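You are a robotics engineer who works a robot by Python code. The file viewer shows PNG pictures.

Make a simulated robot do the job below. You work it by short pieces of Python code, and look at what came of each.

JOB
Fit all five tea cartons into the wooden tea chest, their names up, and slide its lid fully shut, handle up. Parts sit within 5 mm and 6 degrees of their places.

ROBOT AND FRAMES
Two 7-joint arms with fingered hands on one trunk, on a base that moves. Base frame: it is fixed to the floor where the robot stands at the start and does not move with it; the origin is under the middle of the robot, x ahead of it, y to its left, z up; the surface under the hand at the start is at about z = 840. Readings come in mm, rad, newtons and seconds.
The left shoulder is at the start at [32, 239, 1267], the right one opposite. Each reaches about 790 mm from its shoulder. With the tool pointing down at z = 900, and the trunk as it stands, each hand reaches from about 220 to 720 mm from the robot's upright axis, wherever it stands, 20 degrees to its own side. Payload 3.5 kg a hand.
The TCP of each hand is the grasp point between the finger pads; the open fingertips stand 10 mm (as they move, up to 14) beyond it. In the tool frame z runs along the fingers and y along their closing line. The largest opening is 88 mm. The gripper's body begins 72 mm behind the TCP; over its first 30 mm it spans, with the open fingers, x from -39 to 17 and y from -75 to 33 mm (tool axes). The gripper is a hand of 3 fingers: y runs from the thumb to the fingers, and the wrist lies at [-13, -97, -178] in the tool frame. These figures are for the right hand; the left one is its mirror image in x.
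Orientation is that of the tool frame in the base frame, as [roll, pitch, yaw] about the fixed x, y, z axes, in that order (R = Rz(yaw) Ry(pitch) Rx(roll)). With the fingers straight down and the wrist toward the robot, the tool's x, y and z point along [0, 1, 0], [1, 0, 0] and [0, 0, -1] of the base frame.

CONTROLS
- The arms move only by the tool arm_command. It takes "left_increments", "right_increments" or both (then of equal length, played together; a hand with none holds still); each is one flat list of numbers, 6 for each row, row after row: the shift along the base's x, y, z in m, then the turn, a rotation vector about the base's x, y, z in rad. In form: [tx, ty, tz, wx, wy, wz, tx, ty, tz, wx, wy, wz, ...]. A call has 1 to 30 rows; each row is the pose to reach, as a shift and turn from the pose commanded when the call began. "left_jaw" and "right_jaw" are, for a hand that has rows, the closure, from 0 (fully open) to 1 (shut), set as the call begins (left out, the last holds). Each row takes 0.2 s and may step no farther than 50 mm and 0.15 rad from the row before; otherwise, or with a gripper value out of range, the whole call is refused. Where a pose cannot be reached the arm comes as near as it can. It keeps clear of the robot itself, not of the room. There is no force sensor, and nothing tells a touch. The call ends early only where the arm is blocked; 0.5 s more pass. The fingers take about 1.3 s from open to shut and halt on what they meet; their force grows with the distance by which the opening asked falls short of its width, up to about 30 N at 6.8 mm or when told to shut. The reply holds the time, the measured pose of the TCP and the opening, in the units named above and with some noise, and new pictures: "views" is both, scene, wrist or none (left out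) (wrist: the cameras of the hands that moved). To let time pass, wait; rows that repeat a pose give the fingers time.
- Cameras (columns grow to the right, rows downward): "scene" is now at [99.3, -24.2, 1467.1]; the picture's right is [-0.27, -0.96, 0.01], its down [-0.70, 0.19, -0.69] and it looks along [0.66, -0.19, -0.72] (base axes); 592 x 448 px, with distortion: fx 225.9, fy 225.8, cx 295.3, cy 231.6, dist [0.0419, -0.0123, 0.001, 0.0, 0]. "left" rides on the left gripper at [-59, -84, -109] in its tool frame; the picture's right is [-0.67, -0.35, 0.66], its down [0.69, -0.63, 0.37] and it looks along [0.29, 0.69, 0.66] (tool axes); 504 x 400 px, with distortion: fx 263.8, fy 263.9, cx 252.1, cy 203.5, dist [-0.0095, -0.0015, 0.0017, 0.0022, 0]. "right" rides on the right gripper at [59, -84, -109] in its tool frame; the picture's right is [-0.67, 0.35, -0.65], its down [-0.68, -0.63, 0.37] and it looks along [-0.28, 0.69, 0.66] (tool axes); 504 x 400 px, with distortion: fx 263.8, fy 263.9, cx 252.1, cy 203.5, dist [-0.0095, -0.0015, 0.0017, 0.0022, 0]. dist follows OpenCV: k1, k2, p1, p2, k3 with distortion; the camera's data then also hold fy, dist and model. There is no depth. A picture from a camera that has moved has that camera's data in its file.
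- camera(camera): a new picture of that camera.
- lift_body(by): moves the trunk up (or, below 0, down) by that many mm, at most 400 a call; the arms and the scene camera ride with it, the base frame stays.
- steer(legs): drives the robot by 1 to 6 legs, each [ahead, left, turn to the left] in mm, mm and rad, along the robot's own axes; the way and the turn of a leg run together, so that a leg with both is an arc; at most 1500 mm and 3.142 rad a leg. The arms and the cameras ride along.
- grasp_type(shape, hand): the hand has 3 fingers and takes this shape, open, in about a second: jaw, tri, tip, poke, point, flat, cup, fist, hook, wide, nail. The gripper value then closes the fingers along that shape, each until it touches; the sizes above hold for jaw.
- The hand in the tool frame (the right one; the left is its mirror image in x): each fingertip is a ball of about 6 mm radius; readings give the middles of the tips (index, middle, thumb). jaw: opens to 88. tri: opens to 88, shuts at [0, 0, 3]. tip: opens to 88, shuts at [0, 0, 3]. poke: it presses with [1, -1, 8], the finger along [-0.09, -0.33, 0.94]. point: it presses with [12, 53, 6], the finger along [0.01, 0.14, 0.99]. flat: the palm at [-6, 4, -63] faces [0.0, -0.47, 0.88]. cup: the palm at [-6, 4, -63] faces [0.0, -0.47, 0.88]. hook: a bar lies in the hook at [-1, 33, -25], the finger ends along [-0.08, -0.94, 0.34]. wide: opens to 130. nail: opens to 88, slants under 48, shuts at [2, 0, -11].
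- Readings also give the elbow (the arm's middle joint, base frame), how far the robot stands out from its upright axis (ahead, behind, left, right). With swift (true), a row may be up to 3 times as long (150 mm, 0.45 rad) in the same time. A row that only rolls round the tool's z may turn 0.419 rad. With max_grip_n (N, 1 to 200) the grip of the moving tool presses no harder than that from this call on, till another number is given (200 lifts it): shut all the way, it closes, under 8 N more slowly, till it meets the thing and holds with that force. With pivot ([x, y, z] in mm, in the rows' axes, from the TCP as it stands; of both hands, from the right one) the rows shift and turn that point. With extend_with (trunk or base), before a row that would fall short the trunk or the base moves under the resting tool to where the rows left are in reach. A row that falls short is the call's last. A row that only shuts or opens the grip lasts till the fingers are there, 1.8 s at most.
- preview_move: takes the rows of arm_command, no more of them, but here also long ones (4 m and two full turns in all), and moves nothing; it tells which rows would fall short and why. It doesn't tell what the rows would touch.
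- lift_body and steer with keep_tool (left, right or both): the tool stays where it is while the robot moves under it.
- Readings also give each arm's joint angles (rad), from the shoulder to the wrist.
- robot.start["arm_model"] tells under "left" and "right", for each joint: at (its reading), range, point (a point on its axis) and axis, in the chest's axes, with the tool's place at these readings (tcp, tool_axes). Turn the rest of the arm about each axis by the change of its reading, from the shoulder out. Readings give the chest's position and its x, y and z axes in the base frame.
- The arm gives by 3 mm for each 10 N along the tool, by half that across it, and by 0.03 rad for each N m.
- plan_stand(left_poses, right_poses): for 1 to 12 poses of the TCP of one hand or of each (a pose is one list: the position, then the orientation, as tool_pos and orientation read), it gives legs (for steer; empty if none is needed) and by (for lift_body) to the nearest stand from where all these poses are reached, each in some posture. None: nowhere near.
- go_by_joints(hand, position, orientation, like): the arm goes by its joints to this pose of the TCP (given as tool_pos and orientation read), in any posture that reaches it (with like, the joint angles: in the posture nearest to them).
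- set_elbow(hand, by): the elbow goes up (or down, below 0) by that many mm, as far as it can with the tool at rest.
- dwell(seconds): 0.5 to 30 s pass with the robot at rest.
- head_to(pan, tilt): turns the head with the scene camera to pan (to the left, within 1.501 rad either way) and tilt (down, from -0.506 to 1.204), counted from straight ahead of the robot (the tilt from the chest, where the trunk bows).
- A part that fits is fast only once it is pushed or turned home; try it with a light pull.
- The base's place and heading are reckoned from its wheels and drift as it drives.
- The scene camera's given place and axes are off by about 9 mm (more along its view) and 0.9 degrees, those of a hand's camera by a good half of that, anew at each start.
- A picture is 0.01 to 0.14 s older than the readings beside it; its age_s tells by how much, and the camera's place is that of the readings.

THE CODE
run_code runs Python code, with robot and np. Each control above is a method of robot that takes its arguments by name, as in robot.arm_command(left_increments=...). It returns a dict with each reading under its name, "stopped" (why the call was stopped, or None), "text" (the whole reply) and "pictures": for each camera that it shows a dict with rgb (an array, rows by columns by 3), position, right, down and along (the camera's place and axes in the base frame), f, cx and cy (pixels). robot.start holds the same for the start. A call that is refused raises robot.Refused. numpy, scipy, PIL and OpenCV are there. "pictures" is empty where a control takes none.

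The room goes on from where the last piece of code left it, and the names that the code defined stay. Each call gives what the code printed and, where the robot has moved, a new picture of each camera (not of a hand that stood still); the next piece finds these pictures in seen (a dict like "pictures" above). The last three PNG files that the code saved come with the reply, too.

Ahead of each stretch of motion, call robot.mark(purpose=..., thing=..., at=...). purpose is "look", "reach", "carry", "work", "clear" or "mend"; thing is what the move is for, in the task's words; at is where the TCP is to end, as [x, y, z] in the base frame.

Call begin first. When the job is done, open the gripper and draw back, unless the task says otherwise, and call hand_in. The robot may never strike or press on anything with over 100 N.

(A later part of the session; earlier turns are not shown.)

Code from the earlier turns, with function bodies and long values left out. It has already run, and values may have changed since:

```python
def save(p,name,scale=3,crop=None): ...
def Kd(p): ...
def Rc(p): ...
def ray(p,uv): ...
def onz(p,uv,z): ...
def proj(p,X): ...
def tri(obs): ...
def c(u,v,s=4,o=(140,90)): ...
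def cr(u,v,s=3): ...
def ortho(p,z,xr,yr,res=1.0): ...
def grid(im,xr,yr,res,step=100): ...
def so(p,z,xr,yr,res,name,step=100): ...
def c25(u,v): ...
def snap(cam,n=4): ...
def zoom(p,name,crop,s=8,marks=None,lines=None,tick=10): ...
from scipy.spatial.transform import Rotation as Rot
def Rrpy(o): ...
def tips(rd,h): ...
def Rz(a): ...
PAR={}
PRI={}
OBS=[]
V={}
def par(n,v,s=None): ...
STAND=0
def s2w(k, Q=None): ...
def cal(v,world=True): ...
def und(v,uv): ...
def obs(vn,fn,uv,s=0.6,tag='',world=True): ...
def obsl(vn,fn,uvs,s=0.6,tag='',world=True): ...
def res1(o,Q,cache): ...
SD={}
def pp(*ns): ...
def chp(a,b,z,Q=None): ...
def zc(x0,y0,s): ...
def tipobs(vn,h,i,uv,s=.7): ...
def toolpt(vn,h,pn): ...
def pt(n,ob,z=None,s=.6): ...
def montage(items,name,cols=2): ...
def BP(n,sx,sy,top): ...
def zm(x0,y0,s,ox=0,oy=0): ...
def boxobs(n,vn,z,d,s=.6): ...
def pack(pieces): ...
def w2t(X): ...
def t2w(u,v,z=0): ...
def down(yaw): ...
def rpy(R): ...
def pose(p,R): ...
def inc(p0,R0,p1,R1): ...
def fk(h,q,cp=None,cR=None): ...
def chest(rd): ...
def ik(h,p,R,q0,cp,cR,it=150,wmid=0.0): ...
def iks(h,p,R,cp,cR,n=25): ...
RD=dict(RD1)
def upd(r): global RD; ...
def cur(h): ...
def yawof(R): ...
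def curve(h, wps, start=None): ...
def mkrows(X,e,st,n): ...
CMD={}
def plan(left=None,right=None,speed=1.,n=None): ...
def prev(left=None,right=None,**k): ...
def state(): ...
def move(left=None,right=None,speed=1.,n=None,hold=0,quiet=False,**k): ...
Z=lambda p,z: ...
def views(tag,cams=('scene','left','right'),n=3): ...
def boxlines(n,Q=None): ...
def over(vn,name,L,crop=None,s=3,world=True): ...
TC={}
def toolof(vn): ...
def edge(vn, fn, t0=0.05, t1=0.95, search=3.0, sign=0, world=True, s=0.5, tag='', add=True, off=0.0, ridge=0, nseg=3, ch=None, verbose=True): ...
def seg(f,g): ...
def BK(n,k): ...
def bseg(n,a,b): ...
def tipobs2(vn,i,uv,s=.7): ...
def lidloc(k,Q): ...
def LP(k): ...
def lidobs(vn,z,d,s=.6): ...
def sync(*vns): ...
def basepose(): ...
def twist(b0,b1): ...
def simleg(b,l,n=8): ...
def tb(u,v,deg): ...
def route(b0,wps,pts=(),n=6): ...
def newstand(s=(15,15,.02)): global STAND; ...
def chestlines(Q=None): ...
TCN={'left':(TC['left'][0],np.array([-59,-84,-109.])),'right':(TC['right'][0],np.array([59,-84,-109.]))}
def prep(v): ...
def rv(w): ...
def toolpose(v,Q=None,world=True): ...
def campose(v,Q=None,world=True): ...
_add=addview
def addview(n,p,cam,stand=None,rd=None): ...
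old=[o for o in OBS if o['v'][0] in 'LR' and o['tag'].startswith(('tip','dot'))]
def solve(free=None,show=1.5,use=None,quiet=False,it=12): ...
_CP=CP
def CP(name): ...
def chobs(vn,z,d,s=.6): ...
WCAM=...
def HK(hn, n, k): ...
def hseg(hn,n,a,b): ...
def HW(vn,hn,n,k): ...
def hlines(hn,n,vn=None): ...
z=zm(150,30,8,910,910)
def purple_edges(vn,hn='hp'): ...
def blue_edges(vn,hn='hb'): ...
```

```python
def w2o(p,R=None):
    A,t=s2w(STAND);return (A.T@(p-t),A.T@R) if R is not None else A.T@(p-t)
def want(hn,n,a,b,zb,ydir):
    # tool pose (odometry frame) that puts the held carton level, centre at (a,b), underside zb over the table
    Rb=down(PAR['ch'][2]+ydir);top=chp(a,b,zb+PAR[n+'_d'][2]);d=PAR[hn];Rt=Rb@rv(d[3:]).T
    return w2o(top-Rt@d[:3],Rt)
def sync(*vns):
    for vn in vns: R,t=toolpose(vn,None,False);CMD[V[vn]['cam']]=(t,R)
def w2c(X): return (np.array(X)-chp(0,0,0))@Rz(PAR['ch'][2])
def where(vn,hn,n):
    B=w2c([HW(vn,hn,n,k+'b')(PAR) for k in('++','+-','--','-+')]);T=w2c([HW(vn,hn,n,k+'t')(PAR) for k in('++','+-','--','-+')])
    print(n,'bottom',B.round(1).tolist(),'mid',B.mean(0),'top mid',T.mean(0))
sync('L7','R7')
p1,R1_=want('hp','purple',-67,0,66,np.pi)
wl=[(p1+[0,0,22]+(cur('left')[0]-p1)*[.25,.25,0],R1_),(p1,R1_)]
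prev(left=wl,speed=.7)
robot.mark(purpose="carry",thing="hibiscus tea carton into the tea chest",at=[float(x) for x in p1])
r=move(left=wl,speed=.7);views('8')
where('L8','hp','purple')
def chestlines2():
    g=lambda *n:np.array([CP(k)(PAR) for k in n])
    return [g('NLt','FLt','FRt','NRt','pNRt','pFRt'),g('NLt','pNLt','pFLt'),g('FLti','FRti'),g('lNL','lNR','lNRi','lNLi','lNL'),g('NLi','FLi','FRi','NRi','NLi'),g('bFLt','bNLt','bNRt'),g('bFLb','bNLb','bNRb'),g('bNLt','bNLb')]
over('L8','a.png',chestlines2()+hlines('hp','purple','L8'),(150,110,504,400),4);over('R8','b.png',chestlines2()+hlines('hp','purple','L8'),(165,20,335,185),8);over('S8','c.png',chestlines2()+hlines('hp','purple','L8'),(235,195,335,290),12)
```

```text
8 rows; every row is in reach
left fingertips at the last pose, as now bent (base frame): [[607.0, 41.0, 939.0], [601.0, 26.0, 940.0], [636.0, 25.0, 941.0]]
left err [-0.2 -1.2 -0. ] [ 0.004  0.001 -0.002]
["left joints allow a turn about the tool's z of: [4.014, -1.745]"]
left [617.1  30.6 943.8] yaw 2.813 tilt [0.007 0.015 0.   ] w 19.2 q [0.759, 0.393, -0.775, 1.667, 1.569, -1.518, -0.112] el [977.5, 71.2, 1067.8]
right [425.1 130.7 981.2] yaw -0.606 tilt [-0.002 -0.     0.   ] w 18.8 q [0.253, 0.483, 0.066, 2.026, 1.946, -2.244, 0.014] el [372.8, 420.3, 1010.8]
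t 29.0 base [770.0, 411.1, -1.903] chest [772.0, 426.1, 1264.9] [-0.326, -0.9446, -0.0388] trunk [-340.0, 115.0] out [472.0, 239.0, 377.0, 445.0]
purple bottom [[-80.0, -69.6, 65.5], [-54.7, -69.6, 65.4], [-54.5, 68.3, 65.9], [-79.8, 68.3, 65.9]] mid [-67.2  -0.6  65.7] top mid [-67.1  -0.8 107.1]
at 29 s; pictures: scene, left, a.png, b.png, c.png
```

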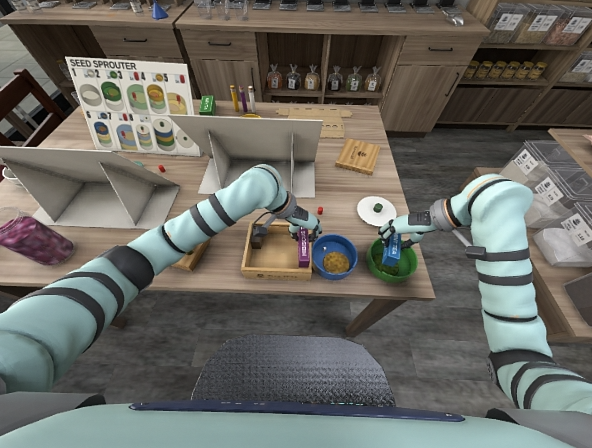

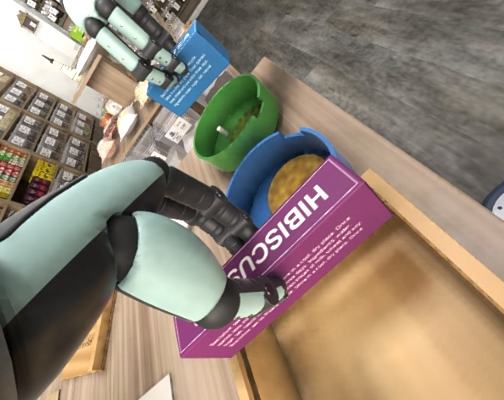

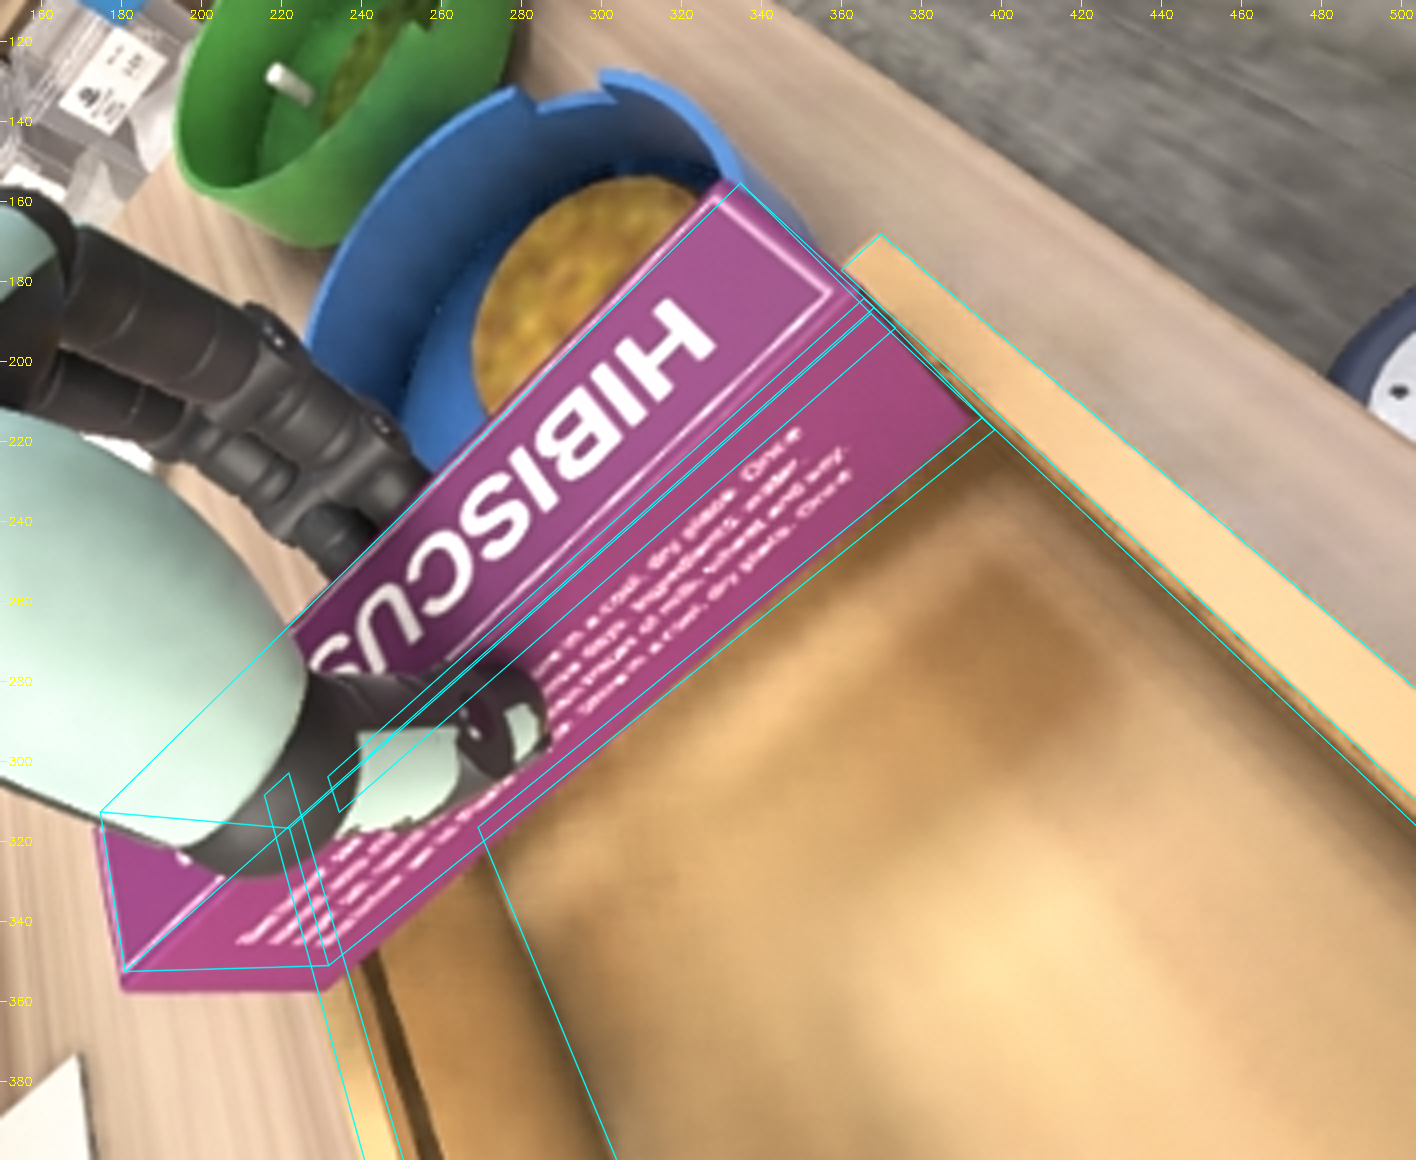

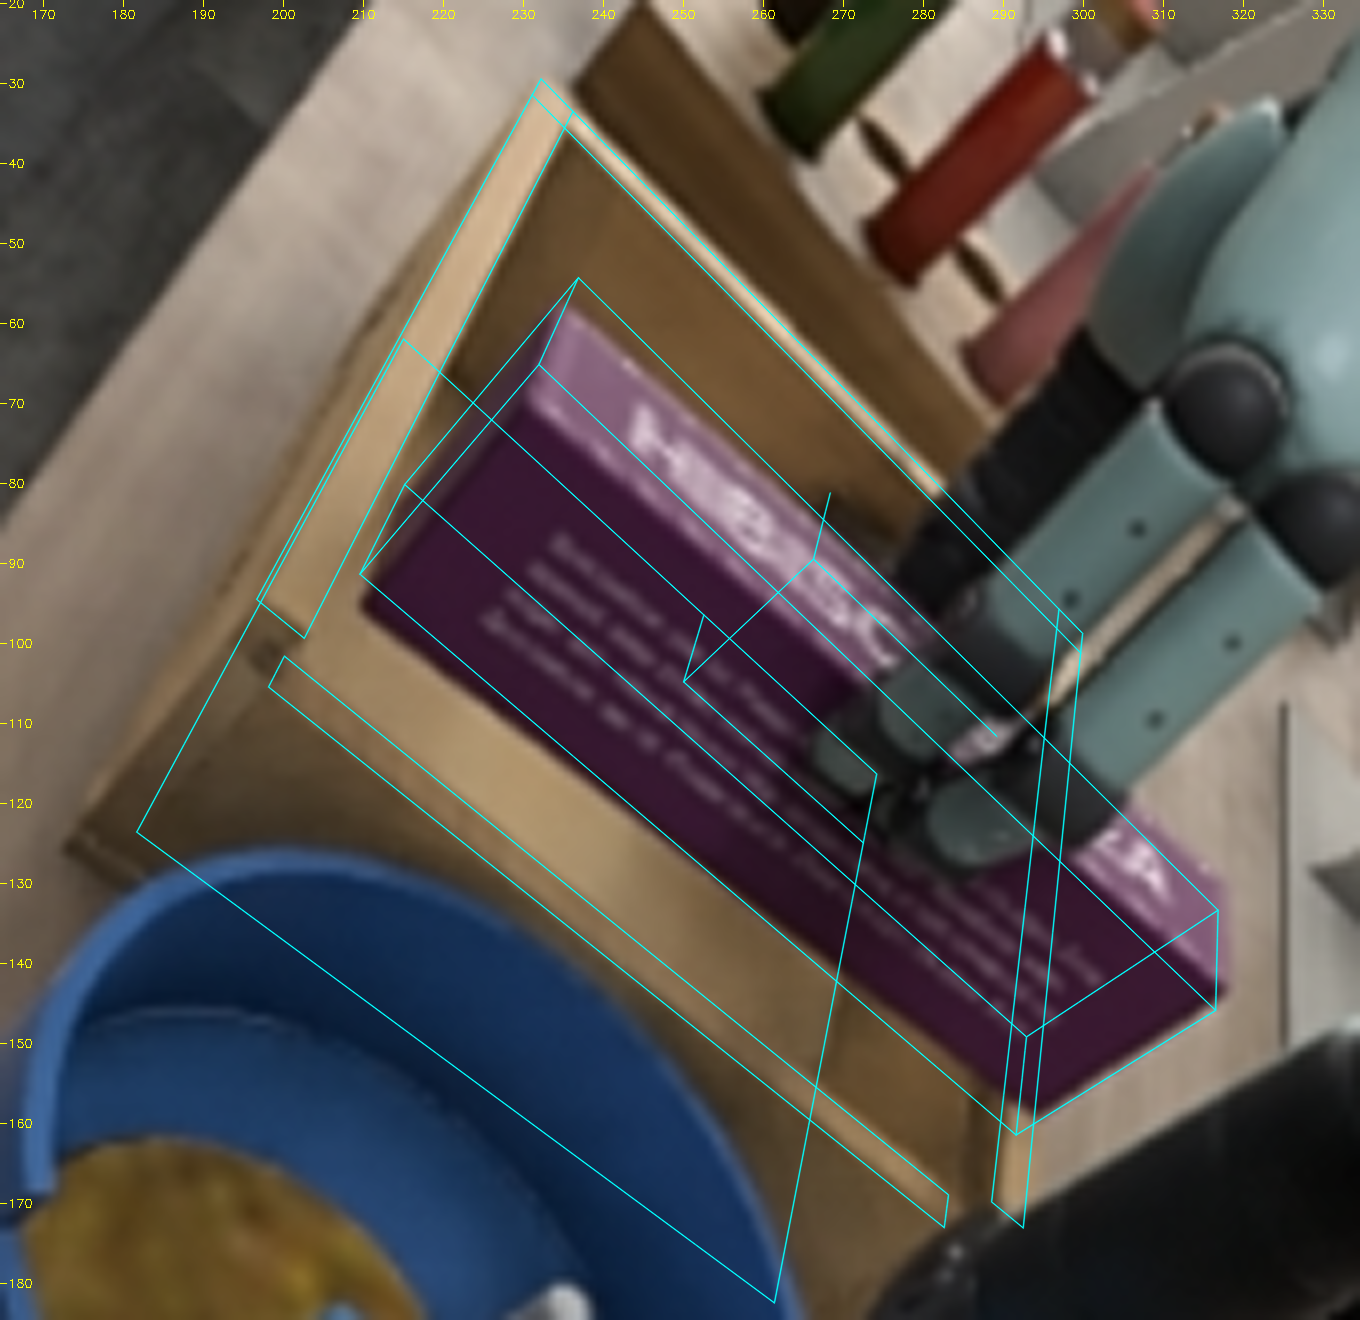

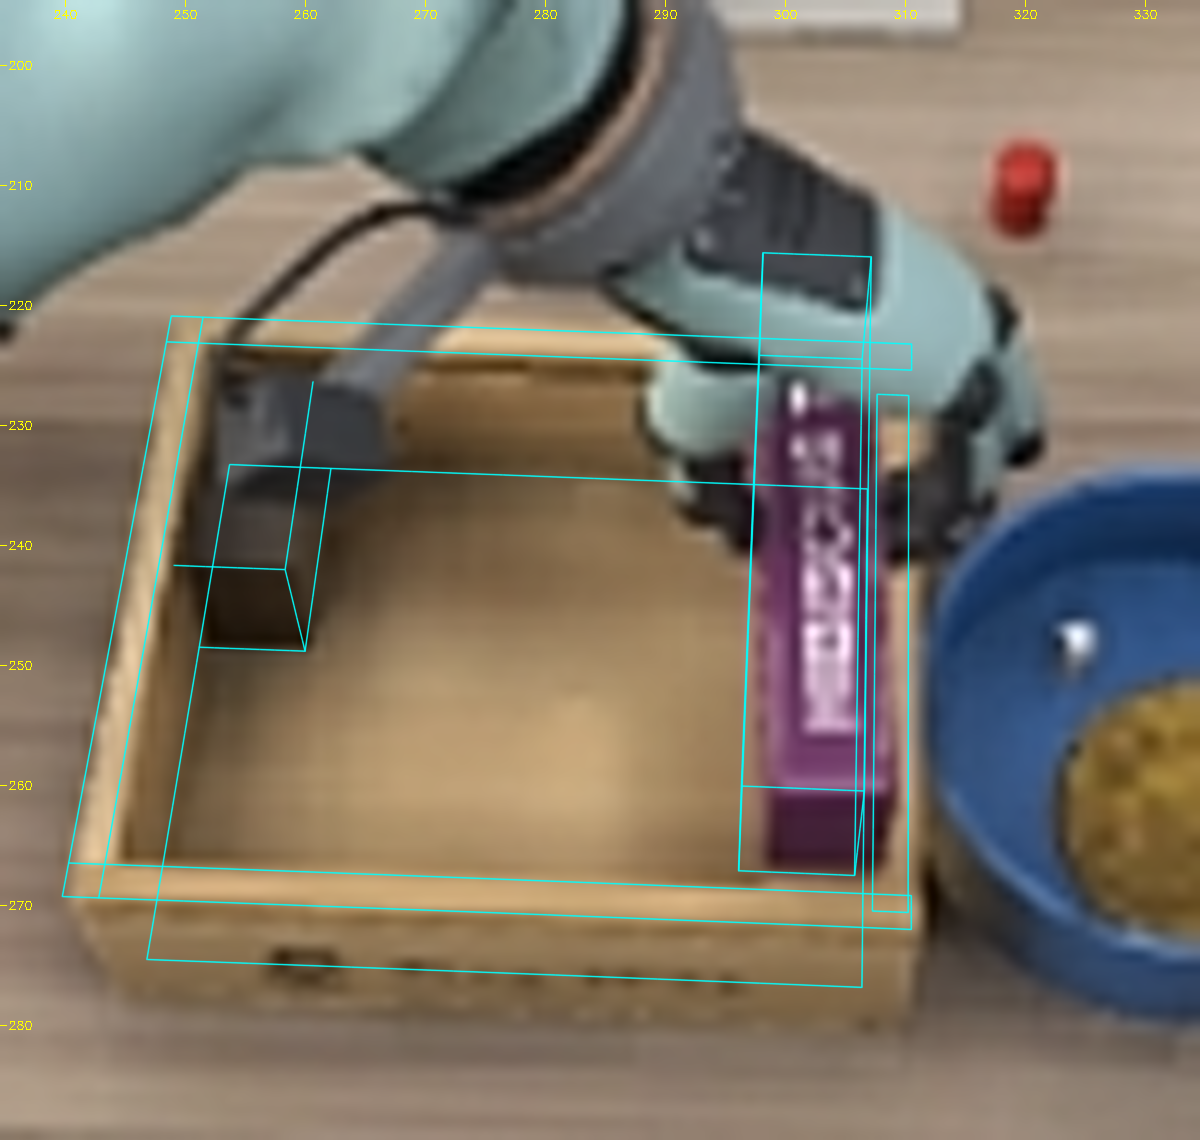

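```python
for k in ('L5','L6','L7','L8'): print(V[k]['rd']['left_fingertips'],V[k]['rd']['right_fingertips'])
par('hp8',PAR['hp'],[5,3,3,.05,.05,.08])
z=zm(150,110,4)
for k,q in {'-+t':(723,180),'--t':(858,288),'--b':(984,413),'+-t':(122,991),'+-b':(328,991)}.items(): obs('L8',HK('hp8','purple',k),z(*q),1.,'hp'+k,'tool')
z=zm(165,20,8)
for k,q in {'-+b':(358,606),'-+t':(528,405),'--t':(563,307),'++b':(1033,1112),'++t':(1229,990),'+-t':(1227,888)}.items(): obs('R8',HW('L8','hp8','purple',k),z(*q),.8,'hpR'+k)
z=zm(235,195,12)
for k,q in {'--b':(766,866),'-+b':(886,868),'-+t':(893,792),'--t':(765,788)}.items(): obs('S8',HW('L8','hp8','purple',k),z(*q),.6,'hpS'+k)
chobs('L8',zm(150,110,4),dict(NLt=(881,233),pNLt=(842,268)))
def chedges(D,search=1.5,s=.4):
    for vn,L in D.items():
        for a,b,t0,t1 in L: edge(vn,CP((a,b)),t0,t1,search,tag=a+b,s=s,nseg=2)
chedges({'L8':[('NLt','FLt',.03,.7),('pNLt','pFLt',.2,.7),('NRt','FRt',.32,.42),('NRi','FRi',.1,.4)],
 'R8':[('NLt','FLt',.05,.9),('pNLt','pFLt',.1,.9),('FLt','FRt',.1,.6),('FLti','FRti',.1,.6),('lNL','lNR',.05,.9)],
 'S8':[('NLt','FLt',.05,.95),('pNLt','pFLt',.25,.9),('FLt','FRt',.05,.7),('FLti','FRti',.1,.7),('pNRt','pFRt',.45,.7)]},2)
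obs('S8',lambda Q:Q['pin'],zm(235,195,12)(1076,637),.5,'pin');obs('S8',lambda Q:Q['cap'],zm(235,195,12)(1025,172),.5,'cap')
solve(quiet=True)
purple_edges('L8','hp8')
def wseg(vn,hn,n,a,b): return seg(HW(vn,hn,n,a),HW(vn,hn,n,b))
for a,b,t0,t1 in [('-+b','++b',.05,.9),('++b','++t',.1,.9),('-+b','-+t',.1,.9),('--t','--b',.1,.9),('--t','+-t',.05,.4)]: edge('R8',wseg('L8','hp8','purple',a,b),t0,t1,1.2,s=.4,tag=a+b,nseg=2)
solve(show=1.2);pp('left','right','zt','st1','ch','chd','lip','hp8','purple_d','v_L8');where('L8','hp8','purple')
```

```text
[[-5.6, 15.3, 4.1], [9.4, 14.4, 2.5], [0.7, -19.1, 2.3]] [[4.1, 14.2, 2.9], [-10.0, 15.3, 2.5], [0.2, -18.2, 2.9]]
[[-5.6, 15.3, 4.1], [9.4, 14.4, 2.5], [0.7, -19.1, 2.3]] [[4.1, 14.2, 2.9], [-9.0, 15.0, 2.7], [0.2, -18.2, 2.9]]
[[-6.4, 13.5, 2.8], [10.1, 14.9, 3.1], [0.7, -19.1, 2.3]] [[4.3, 14.0, 2.7], [-9.0, 15.0, 2.7], [0.6, -19.3, 3.3]]
[[-4.9, 14.9, 4.0], [8.8, 14.6, 2.9], [-1.0, -18.8, 1.8]] [[4.3, 14.0, 2.7], [-9.0, 15.0, 2.7], [0.6, -19.3, 3.3]]
   L8 NLtFLt [0.3, 0.3] [21, 28]
   L8 pNLtpFLt [-0.3, -0.3] [42, 38]
   L8 NRtFRt [1.3] [18]
   L8 NRiFRi [1.0, 0.9] [14, 7]
   R8 NLtFLt [0.4, 0.1] [25, 34]
   R8 pNLtpFLt [0.3, 0.1] [40, 69]
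   R8 FLtFRt [-0.7, -0.6] [85, 77]
   R8 FLtiFRti [-0.5, -0.5] [67, 64]
   R8 lNLlNR [-0.2, -0.5] [19, 22]
   S8 NLtFLt [0.0, 0.0] [32, 42]
   S8 pNLtpFLt [0.0, 0.0] [25, 35]
   S8 FLtFRt [0.6, 0.7] [50, 51]
   S8 FLtiFRti [0.6, 0.7] [55, 82]
   S8 pNRtpFRt [-0.1, -0.3] [74, 47]
cost 171.1 prior 28.6 n 638 it 2
   L8 h+t [-0.5, -0.6, -0.5] [81, 76, 75]
   L8 h-b [0.1, 0.1, 0.2] [14, 13, 18]
   L8 h-b2 [0.3] [12]
   L8 hNt [-0.8, -0.8] [18, 17]
   L8 hNv [-0.5, -0.5] [42, 33]
   L8 hFv [-0.1, -0.1] [47, 51]
   L8 hFt [-0.4, -0.5] [47, 54]
   R8 -+b++b [0.1, -0.1] [58, 31]
   R8 ++b++t [0.3, 0.2] [60, 65]
   R8 -+b-+t [-0.6, -0.6] [17, 14]
   R8 --t--b [0.3] [18]
   R8 --t+-t [-0.3, -0.4] [37, 47]
  res S2 FLi [-1.4 -0.1]
  res L3 lidFRt [ 0.2 -1.3]
  res R7 bNLt [0.1 1.3]
  res L8 hp--b [-1.7  1.1]
cost 178.1 prior 28.6 n 662 it 2
left [ 1.0707 -3.8405  1.2439  0.0009 -0.0048  0.004 ] +- [0.401 0.404 0.614 0.002 0.002 0.002]
right [ 1.9474  2.3697  4.3102  0.     -0.0037  0.0001] +- [0.335 0.374 0.646 0.002 0.002 0.002]
zt [841.699] +- [0.506]
st1 [ 9.791  0.89  -0.001] +- [1.238 0.817 0.002]
ch [691.745   8.407  -0.343] +- [0.73  0.574 0.002]
chd [184.936 156.168  60.835   8.383   5.987  50.363   7.973] +- [0.445 0.361 0.467 0.313 0.594 0.452 0.327]
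lip [ 7.749 55.   ] +- [0.131 3.   ]
hp8 [ 0.903 -2.163 -5.011  0.002  0.009 -0.039] +- [0.309 0.413 0.442 0.007 0.004 0.003]
purple_d [137.847  25.182  41.348] +- [0.345 0.189 0.293]
v_L8 [-0.242  0.017 -0.267  0.001 -0.     0.001] +- [0.488 0.442 0.441 0.002 0.002 0.002]
purple bottom [[-75.9, -70.9, 66.8], [-50.8, -69.6, 67.0], [-58.4, 68.0, 63.7], [-83.5, 66.7, 63.5]] mid [-67.2  -1.5  65.3] top mid [-67.5  -0.5 106.6]
at 29 s; pictures: none, as the robot has not moved
```

```python
sync('L8')
p1,R1_=want('hp8','purple',-67,0,63,np.pi)
robot.mark(purpose="carry",thing="hibiscus tea carton into the tea chest",at=[float(x) for x in p1])
r=move(left=[(p1,R1_)],n=3,max_grip_n=30)
def remeasure_purple(tag,hprev):
    views(tag);hn='hp'+tag;L,R,S='L'+tag,'R'+tag,'S'+tag
    par(hn,PAR[hprev],[3,2,2,.04,.04,.06]);print(RD['left_fingertips'])
    return hn,L,R,S
hn,L,R,S=remeasure_purple('9','hp8');where(L,hn,'purple')
over(L,'a.png',chestlines2()[:2]+hlines(hn,'purple',L),(150,110,504,400),4);over(R,'b.png',chestlines2()[:4]+hlines(hn,'purple',L),(165,20,335,185),8)
```

```text
left err [ 1.1 -0.9  0.6] [ 0.    -0.001  0.002]
["left joints allow a turn about the tool's z of: [3.84, -1.92]"]
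left [618.6  30.8 941.6] yaw 2.761 tilt [-0.002 -0.01   0.   ] w 16.3 q [0.77, 0.391, -0.771, 1.625, 1.642, -1.534, -0.182] el [972.9, 70.6, 1070.1]
right [425.2 130.5 981.4] yaw -0.606 tilt [-0.002 -0.     0.   ] w 18.8 q [0.253, 0.483, 0.066, 2.026, 1.946, -2.244, 0.014] el [371.3, 420.9, 1012.5]
t 29.9 base [770.0, 411.1, -1.903] chest [772.1, 426.0, 1265.0] [-0.326, -0.9446, -0.0388] trunk [-340.0, 115.0] out [481.0, 239.0, 377.0, 445.0]
[[-5.0, 14.5, 3.1], [9.6, 15.5, 3.1], [-0.9, -17.9, 2.2]]
purple bottom [[-77.6, -69.7, 63.3], [-52.4, -69.6, 63.4], [-52.6, 68.2, 63.4], [-77.8, 68.2, 63.3]] mid [-65.1  -0.7  63.4] top mid [-65.1  -0.7 104.7]
at 30 s; pictures: scene, left, a.png, b.png
```

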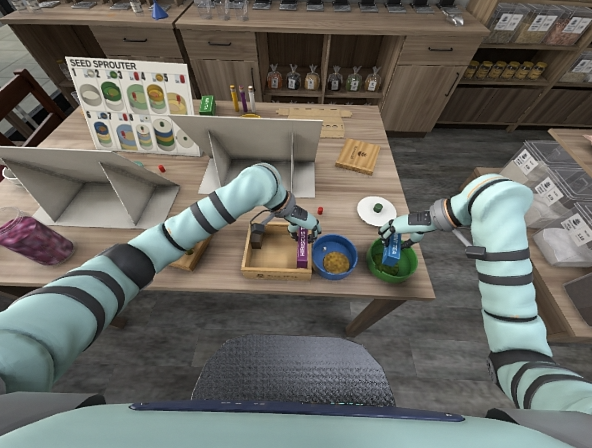

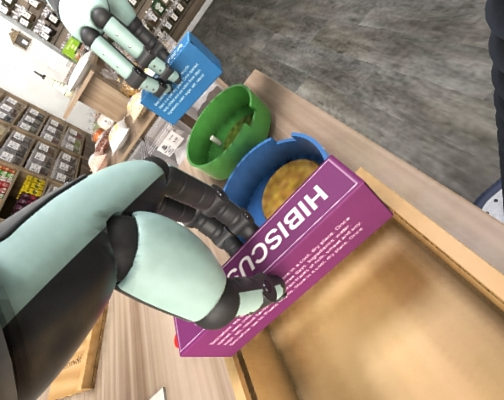

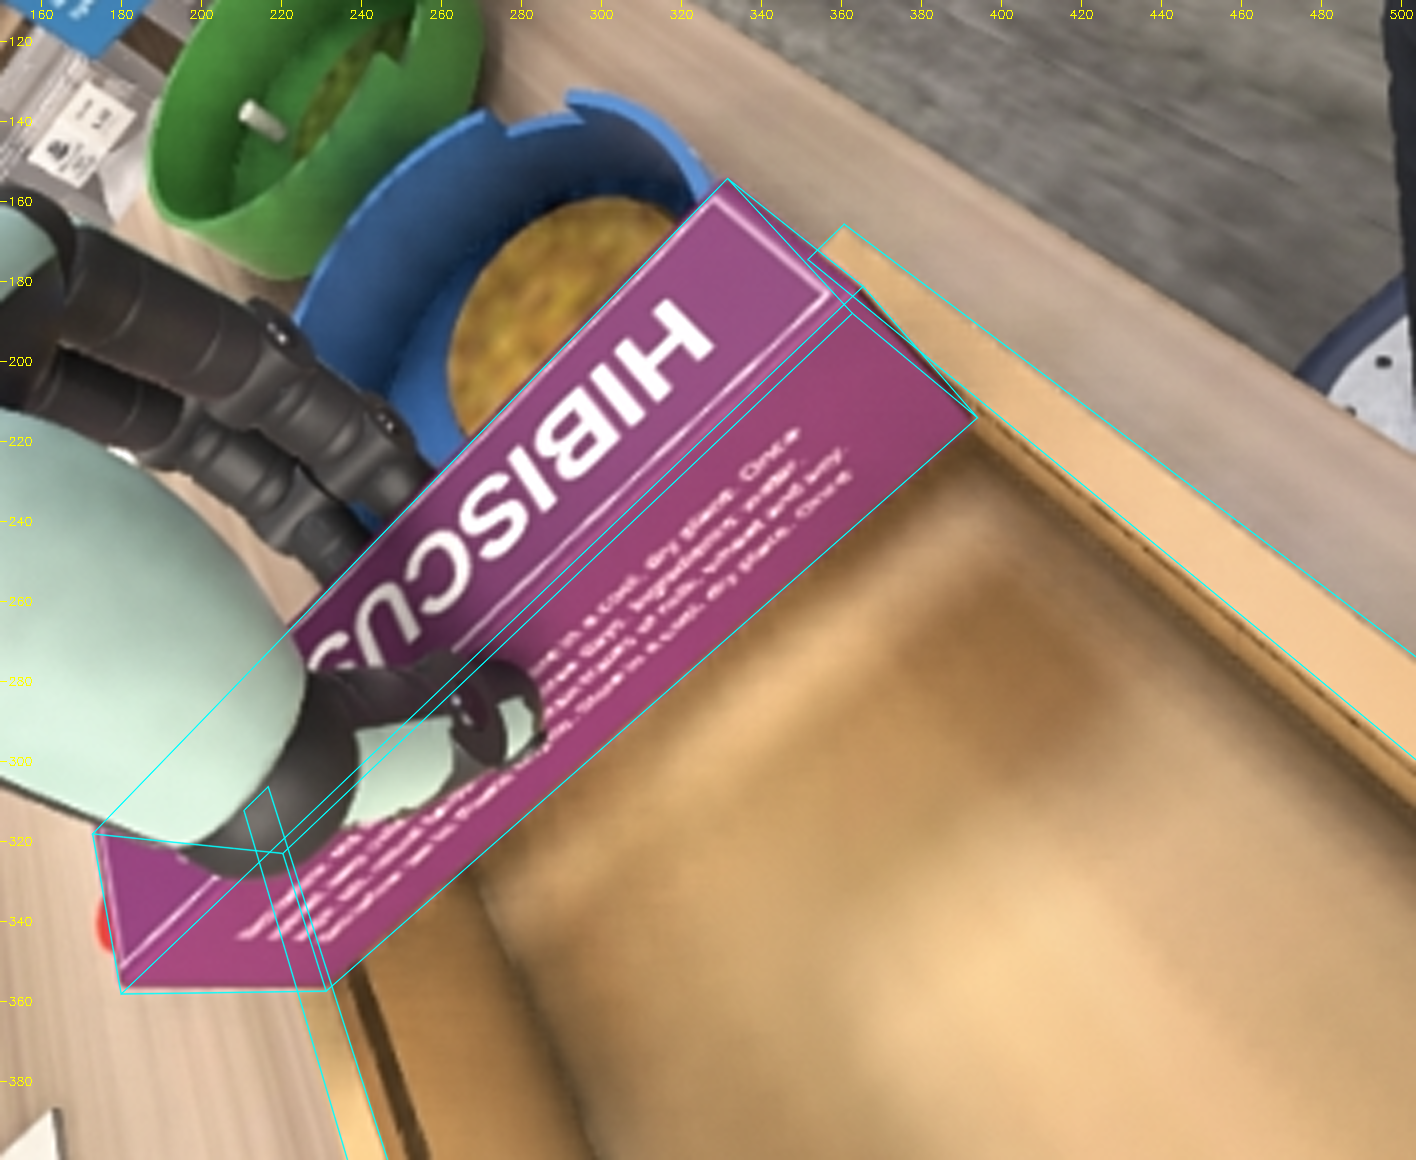

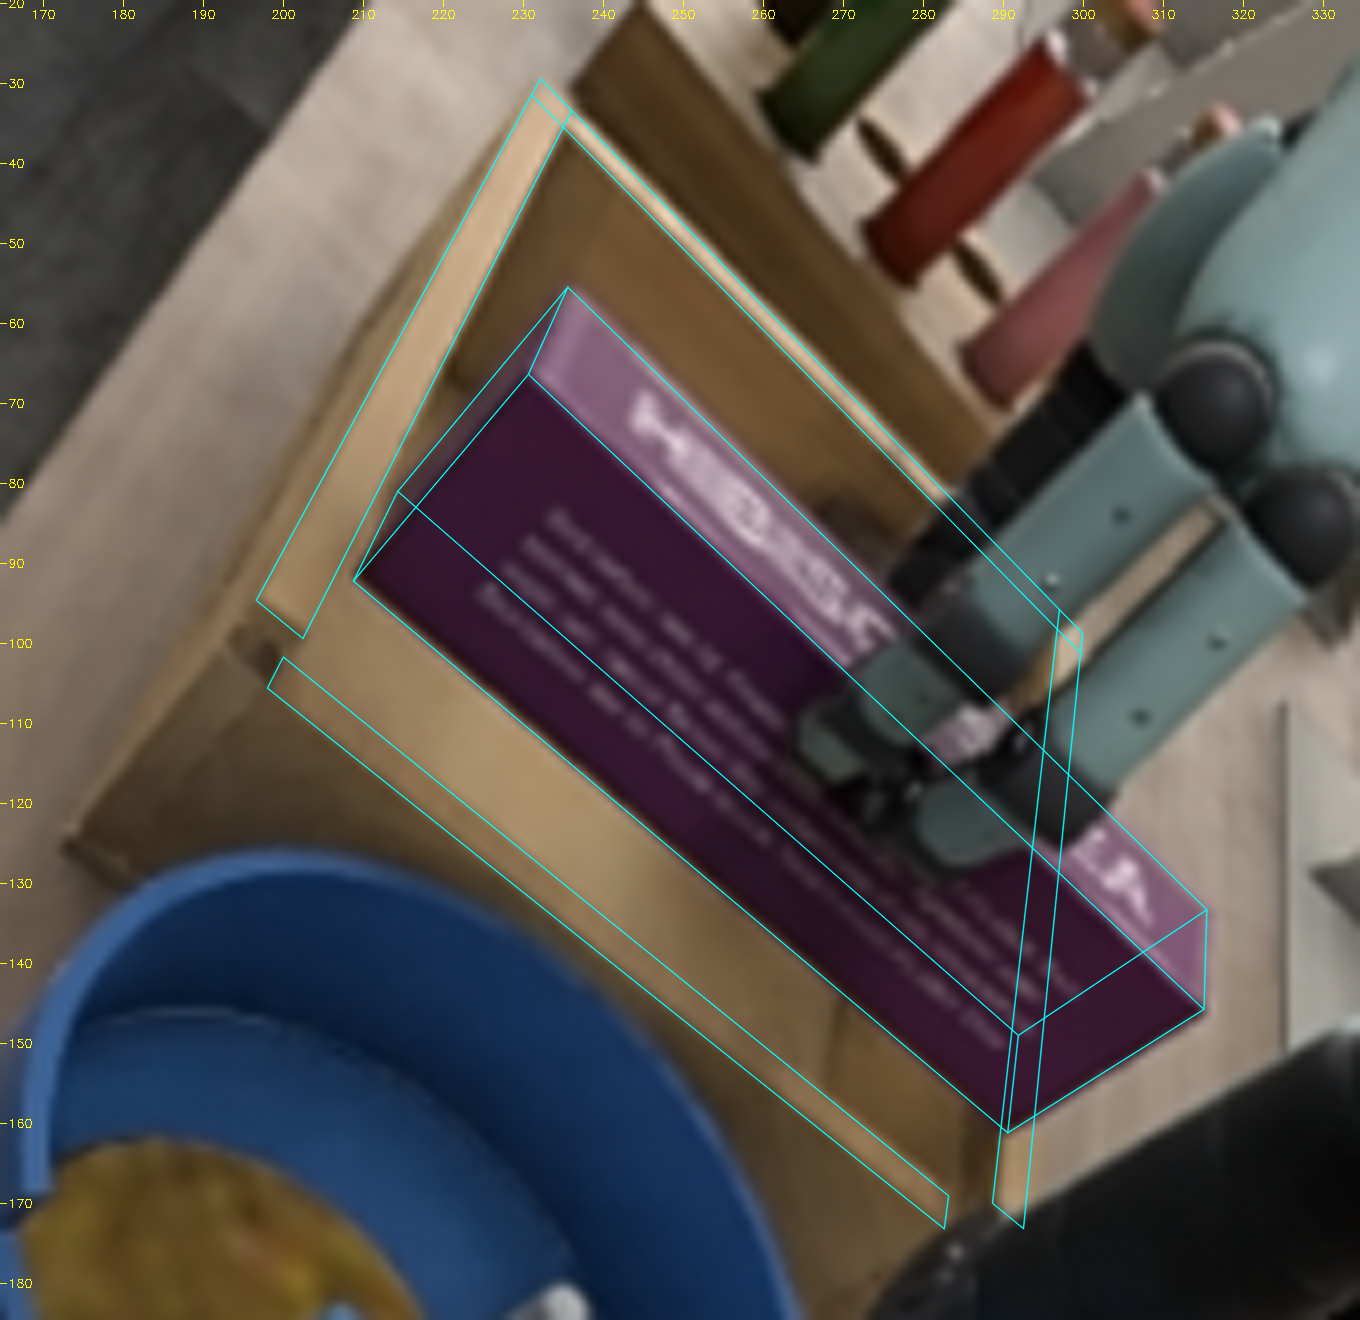

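```python
def fit_purple(hn,L,R,S):
    chedges({L:[('NLt','FLt',.03,.7),('pNLt','pFLt',.25,.7),('NRt','FRt',.34,.42),('pNRt','pFRt',.34,.42),('NRi','FRi',.15,.4)],
     R:[('NLt','FLt',.05,.9),('pNLt','pFLt',.3,.9),('FLt','FRt',.1,.6),('FLti','FRti',.1,.6),('lNL','lNR',.05,.9),('NRt','FRt',.03,.08)]},2)
    purple_edges(L,hn)
    for a,b,t0,t1 in [('-+b','++b',.05,.9),('++b','++t',.1,.9),('-+b','-+t',.1,.9),('--t','+-t',.05,.4),('++t','+-t',.1,.9)]: edge(R,wseg(L,hn,'purple',a,b),t0,t1,1.5,s=.4,tag=a+b,nseg=2)
    solve(show=1.4);pp('chd','lip',hn,'purple_d','v_'+L);where(L,hn,'purple')
fit_purple(hn,L,R,S)
```

```text
L9 NLtFLt [1.1, 1.4] [16, 26]
   L9 pNLtpFLt [1.3, 1.6] [49, 43]
   L9 NRtFRt [] []
   L9 pNRtpFRt [] []
   L9 NRiFRi [] []
   R9 NLtFLt [0.2, 0.0] [22, 34]
   R9 pNLtpFLt [0.1, 0.1] [57, 70]
   R9 FLtFRt [-0.4, -0.4] [85, 74]
   R9 FLtiFRti [-0.3, -0.3] [64, 61]
   R9 lNLlNR [-0.1, -0.3] [22, 21]
   R9 NRtFRt [1.2, 0.7] [21, 5]
   L9 h+t [-0.3, -0.4, -0.2] [78, 71, 69]
   L9 h-b [0.1, 0.1, 0.3] [13, 10, 16]
   L9 h-b2 [0.8] [11]
   L9 hNt [0.1, 0.2] [26, 37]
   L9 hNv [0.5, -0.1] [67, 43]
   L9 hFv [-1.3, -1.0] [63, 63]
   L9 hFt [-0.1] [24]
   R9 -+b++b [-0.2, 0.0] [57, 31]
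   R9 ++b++t [0.4, 0.5] [58, 62]
   R9 -+b-+t [-0.7, -0.5] [24, 18]
   R9 --t+-t [-0.7, -0.7] [38, 41]
   R9 ++t+-t [0.3, -0.6] [19, 14]
  res S2 FLi [-1.4 -0.1]
  res L8 hp--b [-1.7  1. ]
cost 187.6 prior 30.0 n 702 it 2
chd [184.953 156.314  60.907   8.438   6.033  50.381   7.998] +- [0.436 0.348 0.455 0.311 0.586 0.44  0.317]
lip [ 7.764 55.   ] +- [0.106 3.   ]
hp9 [ 1.068 -2.124 -5.075 -0.004  0.005 -0.031] +- [0.299 0.446 0.44  0.01  0.004 0.003]
purple_d [137.981  25.129  41.408] +- [0.321 0.177 0.258]
v_L9 [ 0.     0.408 -0.084  0.    -0.    -0.   ] +- [0.556 0.402 0.472 0.002 0.002 0.002]
purple bottom [[-78.7, -68.9, 63.0], [-53.5, -69.1, 62.9], [-52.4, 68.8, 63.6], [-77.5, 69.0, 63.7]] mid [-65.5  -0.   63.3] top mid [-65.3  -0.3 104.7]
at 30 s; pictures: none, as the robot has not moved
```

```python
sync('L9')
pa,Ra=want('hp9','purple',-66,0.1,44,np.pi);pb,Rb=want('hp9','purple',-70.8,0.1,25.5,np.pi)
robot.mark(purpose="carry",thing="hibiscus tea carton into the tea chest",at=[float(x) for x in pb])
r=move(left=[(pa,Ra),(pb,Rb)],n=7)
hn,L,R,S=remeasure_purple('10','hp9');where(L,hn,'purple')
over(L,'a.png',chestlines2()[:2]+hlines(hn,'purple',L),(150,110,504,400),4);over(R,'b.png',chestlines2()[:4]+hlines(hn,'purple',L),(165,20,335,185),8)
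```

```text
left err [ 0.5  1.5 -0.8] [-0.003  0.005  0.002]
["left joints allow a turn about the tool's z of: [3.84, -1.745]"]
left [614.4  34.4 902.7] yaw 2.771 tilt [ 0.001 -0.     0.   ] w 16.3 q [0.716, 0.349, -0.794, 1.555, 1.553, -1.459, -0.269] el [970.3, 85.7, 1054.6]
right [425.5 130.6 981.5] yaw -0.606 tilt [-0.002 -0.002  0.   ] w 18.8 q [0.253, 0.483, 0.066, 2.026, 1.946, -2.244, 0.014] el [371.3, 420.9, 1012.5]
t 31.7 base [770.0, 411.1, -1.903] chest [772.5, 426.2, 1265.0] [-0.326, -0.9446, -0.0386] trunk [-340.0, 115.0] out [477.0, 239.0, 369.0, 445.0]
[[-5.0, 14.5, 3.1], [9.6, 15.5, 3.1], [-0.4, -18.0, 1.7]]
purple bottom [[-83.0, -67.8, 25.6], [-57.9, -67.8, 25.5], [-58.1, 70.2, 24.9], [-83.2, 70.2, 25.0]] mid [-70.5   1.2  25.3] top mid [-70.4   1.4  66.7]
at 32 s; pictures: scene, left, a.png, b.png
```

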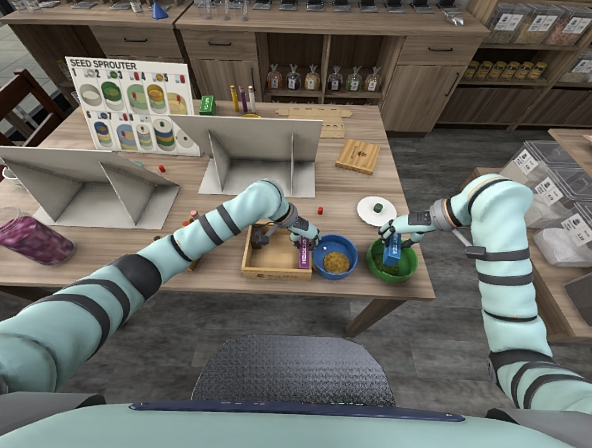

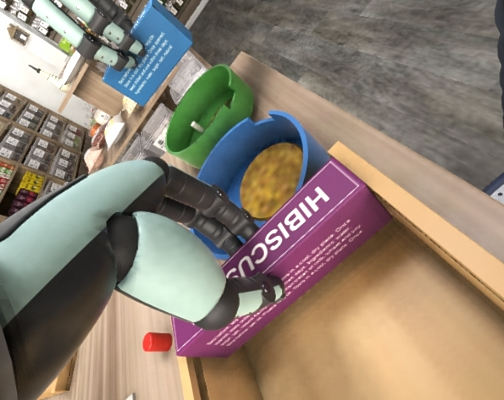

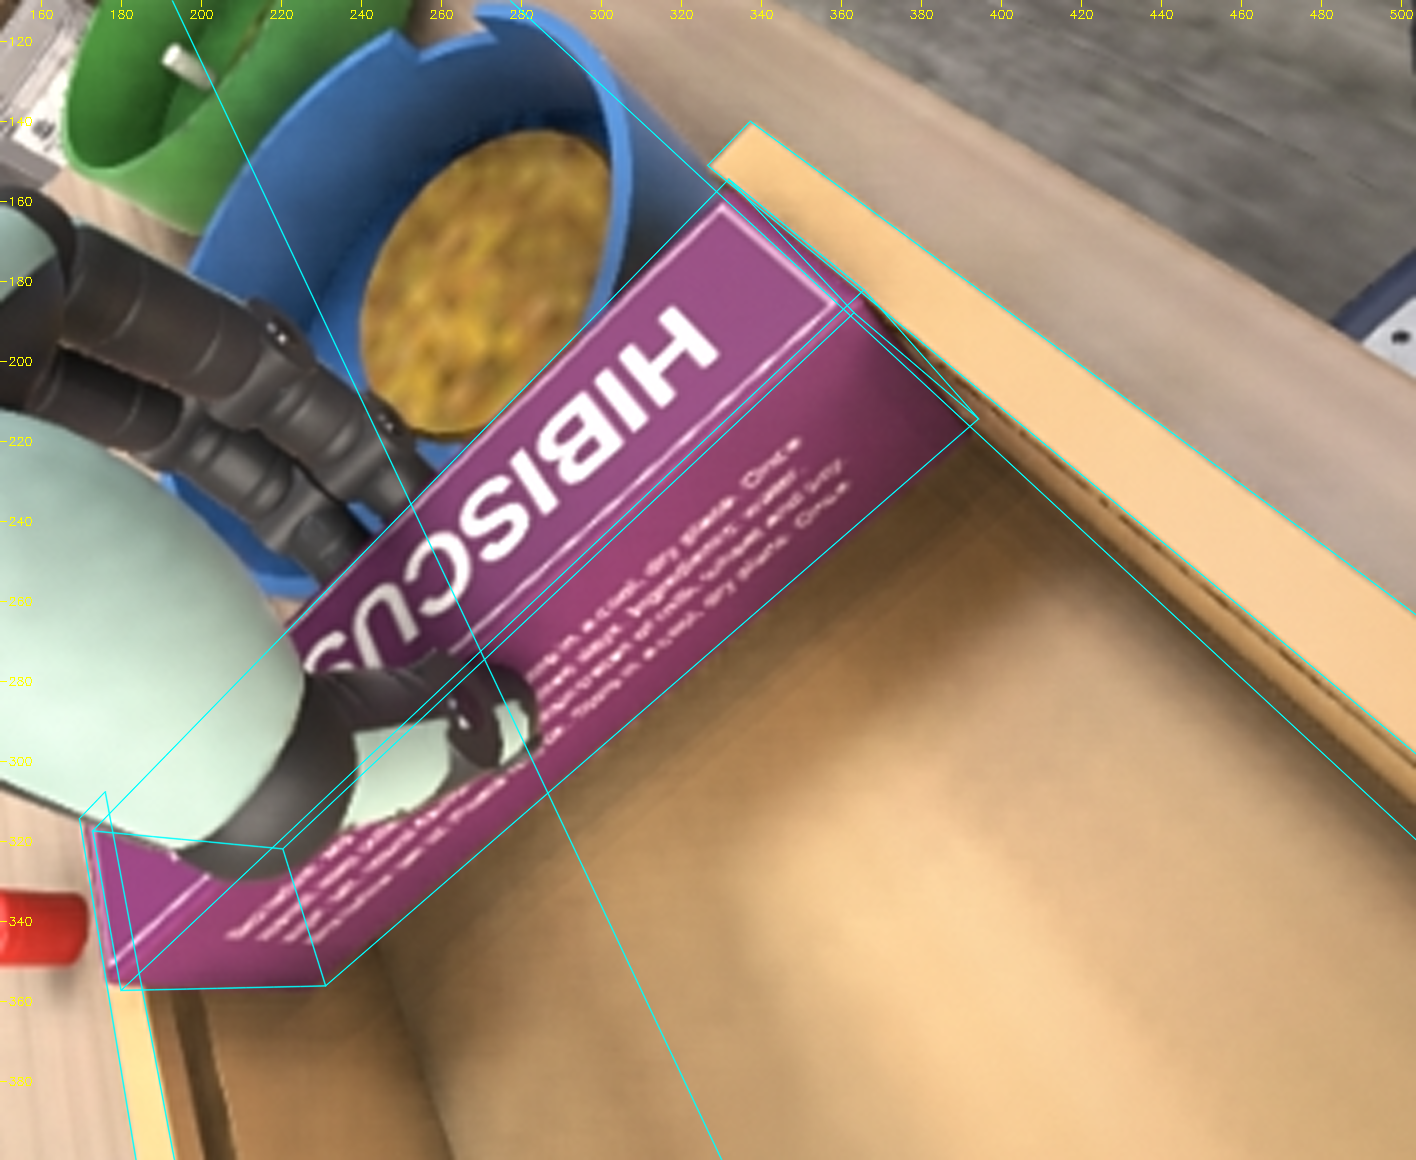

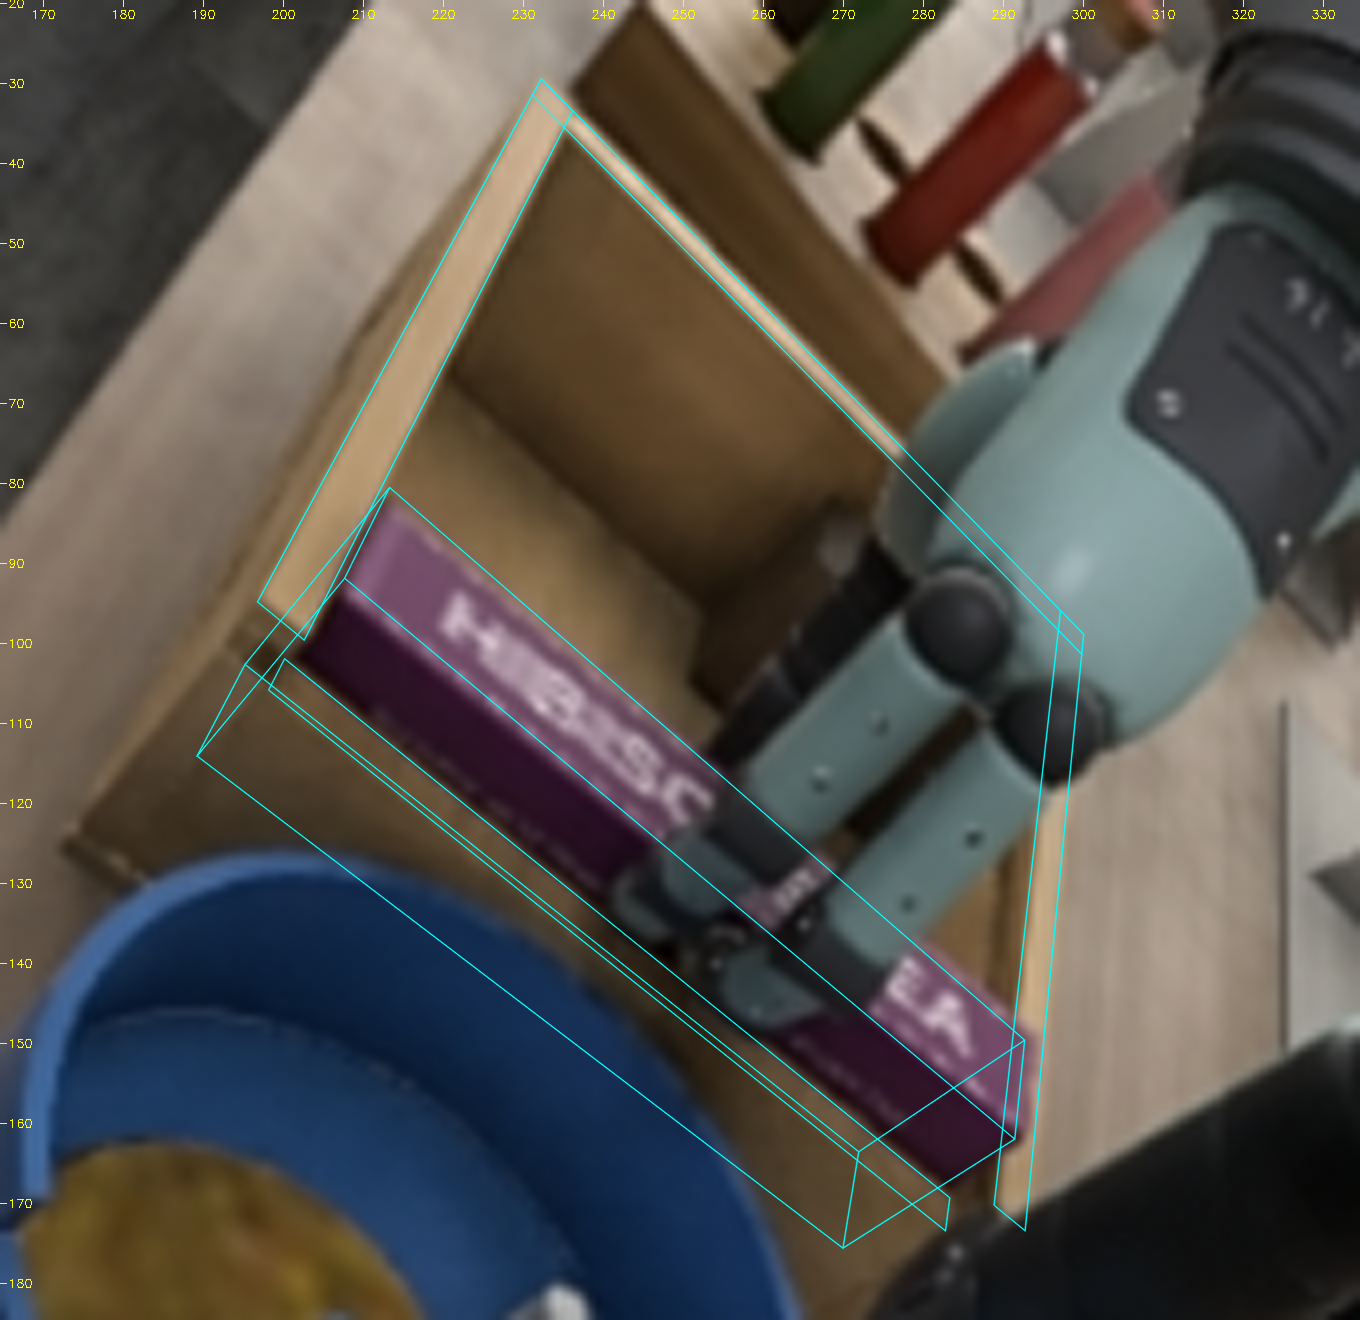

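```python
def b2o(x,y,z):
    b=basepose();return np.r_[b[:2],0]+Rz(b[2])@np.array([x,y,z],float)
def hd(): return basepose()[2]
robot.mark(purpose="clear",thing="hibiscus tea carton",at=[float(x) for x in b2o(400,215,985)])
r=upd(robot.arm_command(left_increments=[0.]*6,left_jaw=0.52));print(RD['left_grip_width'])
pl=CMD['left'][0];sync('R10')
p1,R1_=want('hb','blue',-41,-25,66,0)
wl=[(Z(pl,950),CMD['left'][1]),(b2o(400,110,985),hd()-np.pi/2),(b2o(400,215,985),hd()-np.pi/2)]
pr=CMD['right'][0]
wr=[(pr+(p1-pr)*[.6,.6,.1],R1_),(p1,R1_)]
prev(left=wl,right=wr,speed=.8)
robot.mark(purpose="carry",thing="mint tea carton into the tea chest",at=[float(x) for x in p1])
r=move(left=wl,right=wr,speed=.8,max_grip_n=30)
views('11');par('hb11',PAR['hb'],[3,2,2,.04,.04,.06]);where('R11','hb11','blue')
par('pin_',[0,0,0])
def inchest(n,a,b,yaw): par(n+'C',[a,b,yaw],[5,5,.1])
def IK_(n,k):
    # corner of a carton standing in the chest: k=(+/-a)(+/-b)(t/b)
    def f(Q):
        l,w,h=Q[n+'_d'];a,b,y=Q[n+'C']
        if n in('purple','blue'): l,w=w,l
        if n=='green': l,w=w,l
        d=Rz(y)@np.array([(1 if k[0]=='+' else -1)*l/2,(1 if k[1]=='+' else -1)*w/2,0])
        return chp(a+d[0],b+d[1],Q['chd'][4]+(h if k[2]=='t' else 0),Q)
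    return f
def iseg(n,a,b): return seg(IK_(n,a),IK_(n,b))
def ilines(n): return [np.array([IK_(n,k+'t')(PAR) for k in('++','+-','--','-+','++')])]
inchest('purple',-71,0,0)
Ls=chestlines2()[:4]+hlines('hb11','blue','R11')+ilines('purple')
over('R11','a.png',Ls,(20,100,380,400),4);over('L11','b.png',Ls,(170,60,420,330),5);over('S11','c.png',Ls,(235,195,335,290),12)
```

```text
40.2
10 rows; every row is in reach
left fingertips at the last pose, as now bent (base frame): [[819.0, -23.0, 980.0], [814.0, -36.0, 980.0], [869.0, -46.0, 981.0]]
right fingertips at the last pose, as now bent (base frame): [[653.0, -2.0, 940.0], [649.0, -15.0, 940.0], [620.0, 4.0, 940.0]]
left err [ 0.7 -0.5 -1.3] [-0.003  0.005 -0.002]
right err [ 0.2 -1.  -1.2] [ 0.005 -0.     0.002]
["left joints allow a turn about the tool's z of: [3.84, -2.618]", "right joints allow a turn about the tool's z of: [1.396, -3.84]"]
left [843.5 -37.6 983.7] yaw 2.807 tilt [-0.004  0.004 -0.   ] w 40.3 q [0.508, 0.958, -0.449, 1.855, 2.086, -1.632, -0.435] el [1152.6, 101.2, 1123.0]
right [638.2  -3.  941.9] yaw -0.328 tilt [-0.013 -0.005  0.   ] w 15.6 q [0.665, 0.202, -0.504, 1.55, 1.541, -1.777, -0.216] el [443.8, 280.6, 1038.2]
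t 36.3 base [770.0, 411.1, -1.903] chest [773.4, 425.7, 1265.9] [-0.326, -0.9446, -0.0386] trunk [-340.0, 115.0] out [496.0, 239.0, 545.0, 331.0]
blue bottom [[-27.6, 15.9, 65.6], [-53.1, 15.9, 65.6], [-53.0, -66.6, 65.3], [-27.5, -66.6, 65.3]] mid [-40.3 -25.3  65.4] top mid [-40.2 -25.5 106.2]
at 36 s; pictures: scene, right, left, a.png, b.png, c.png
```

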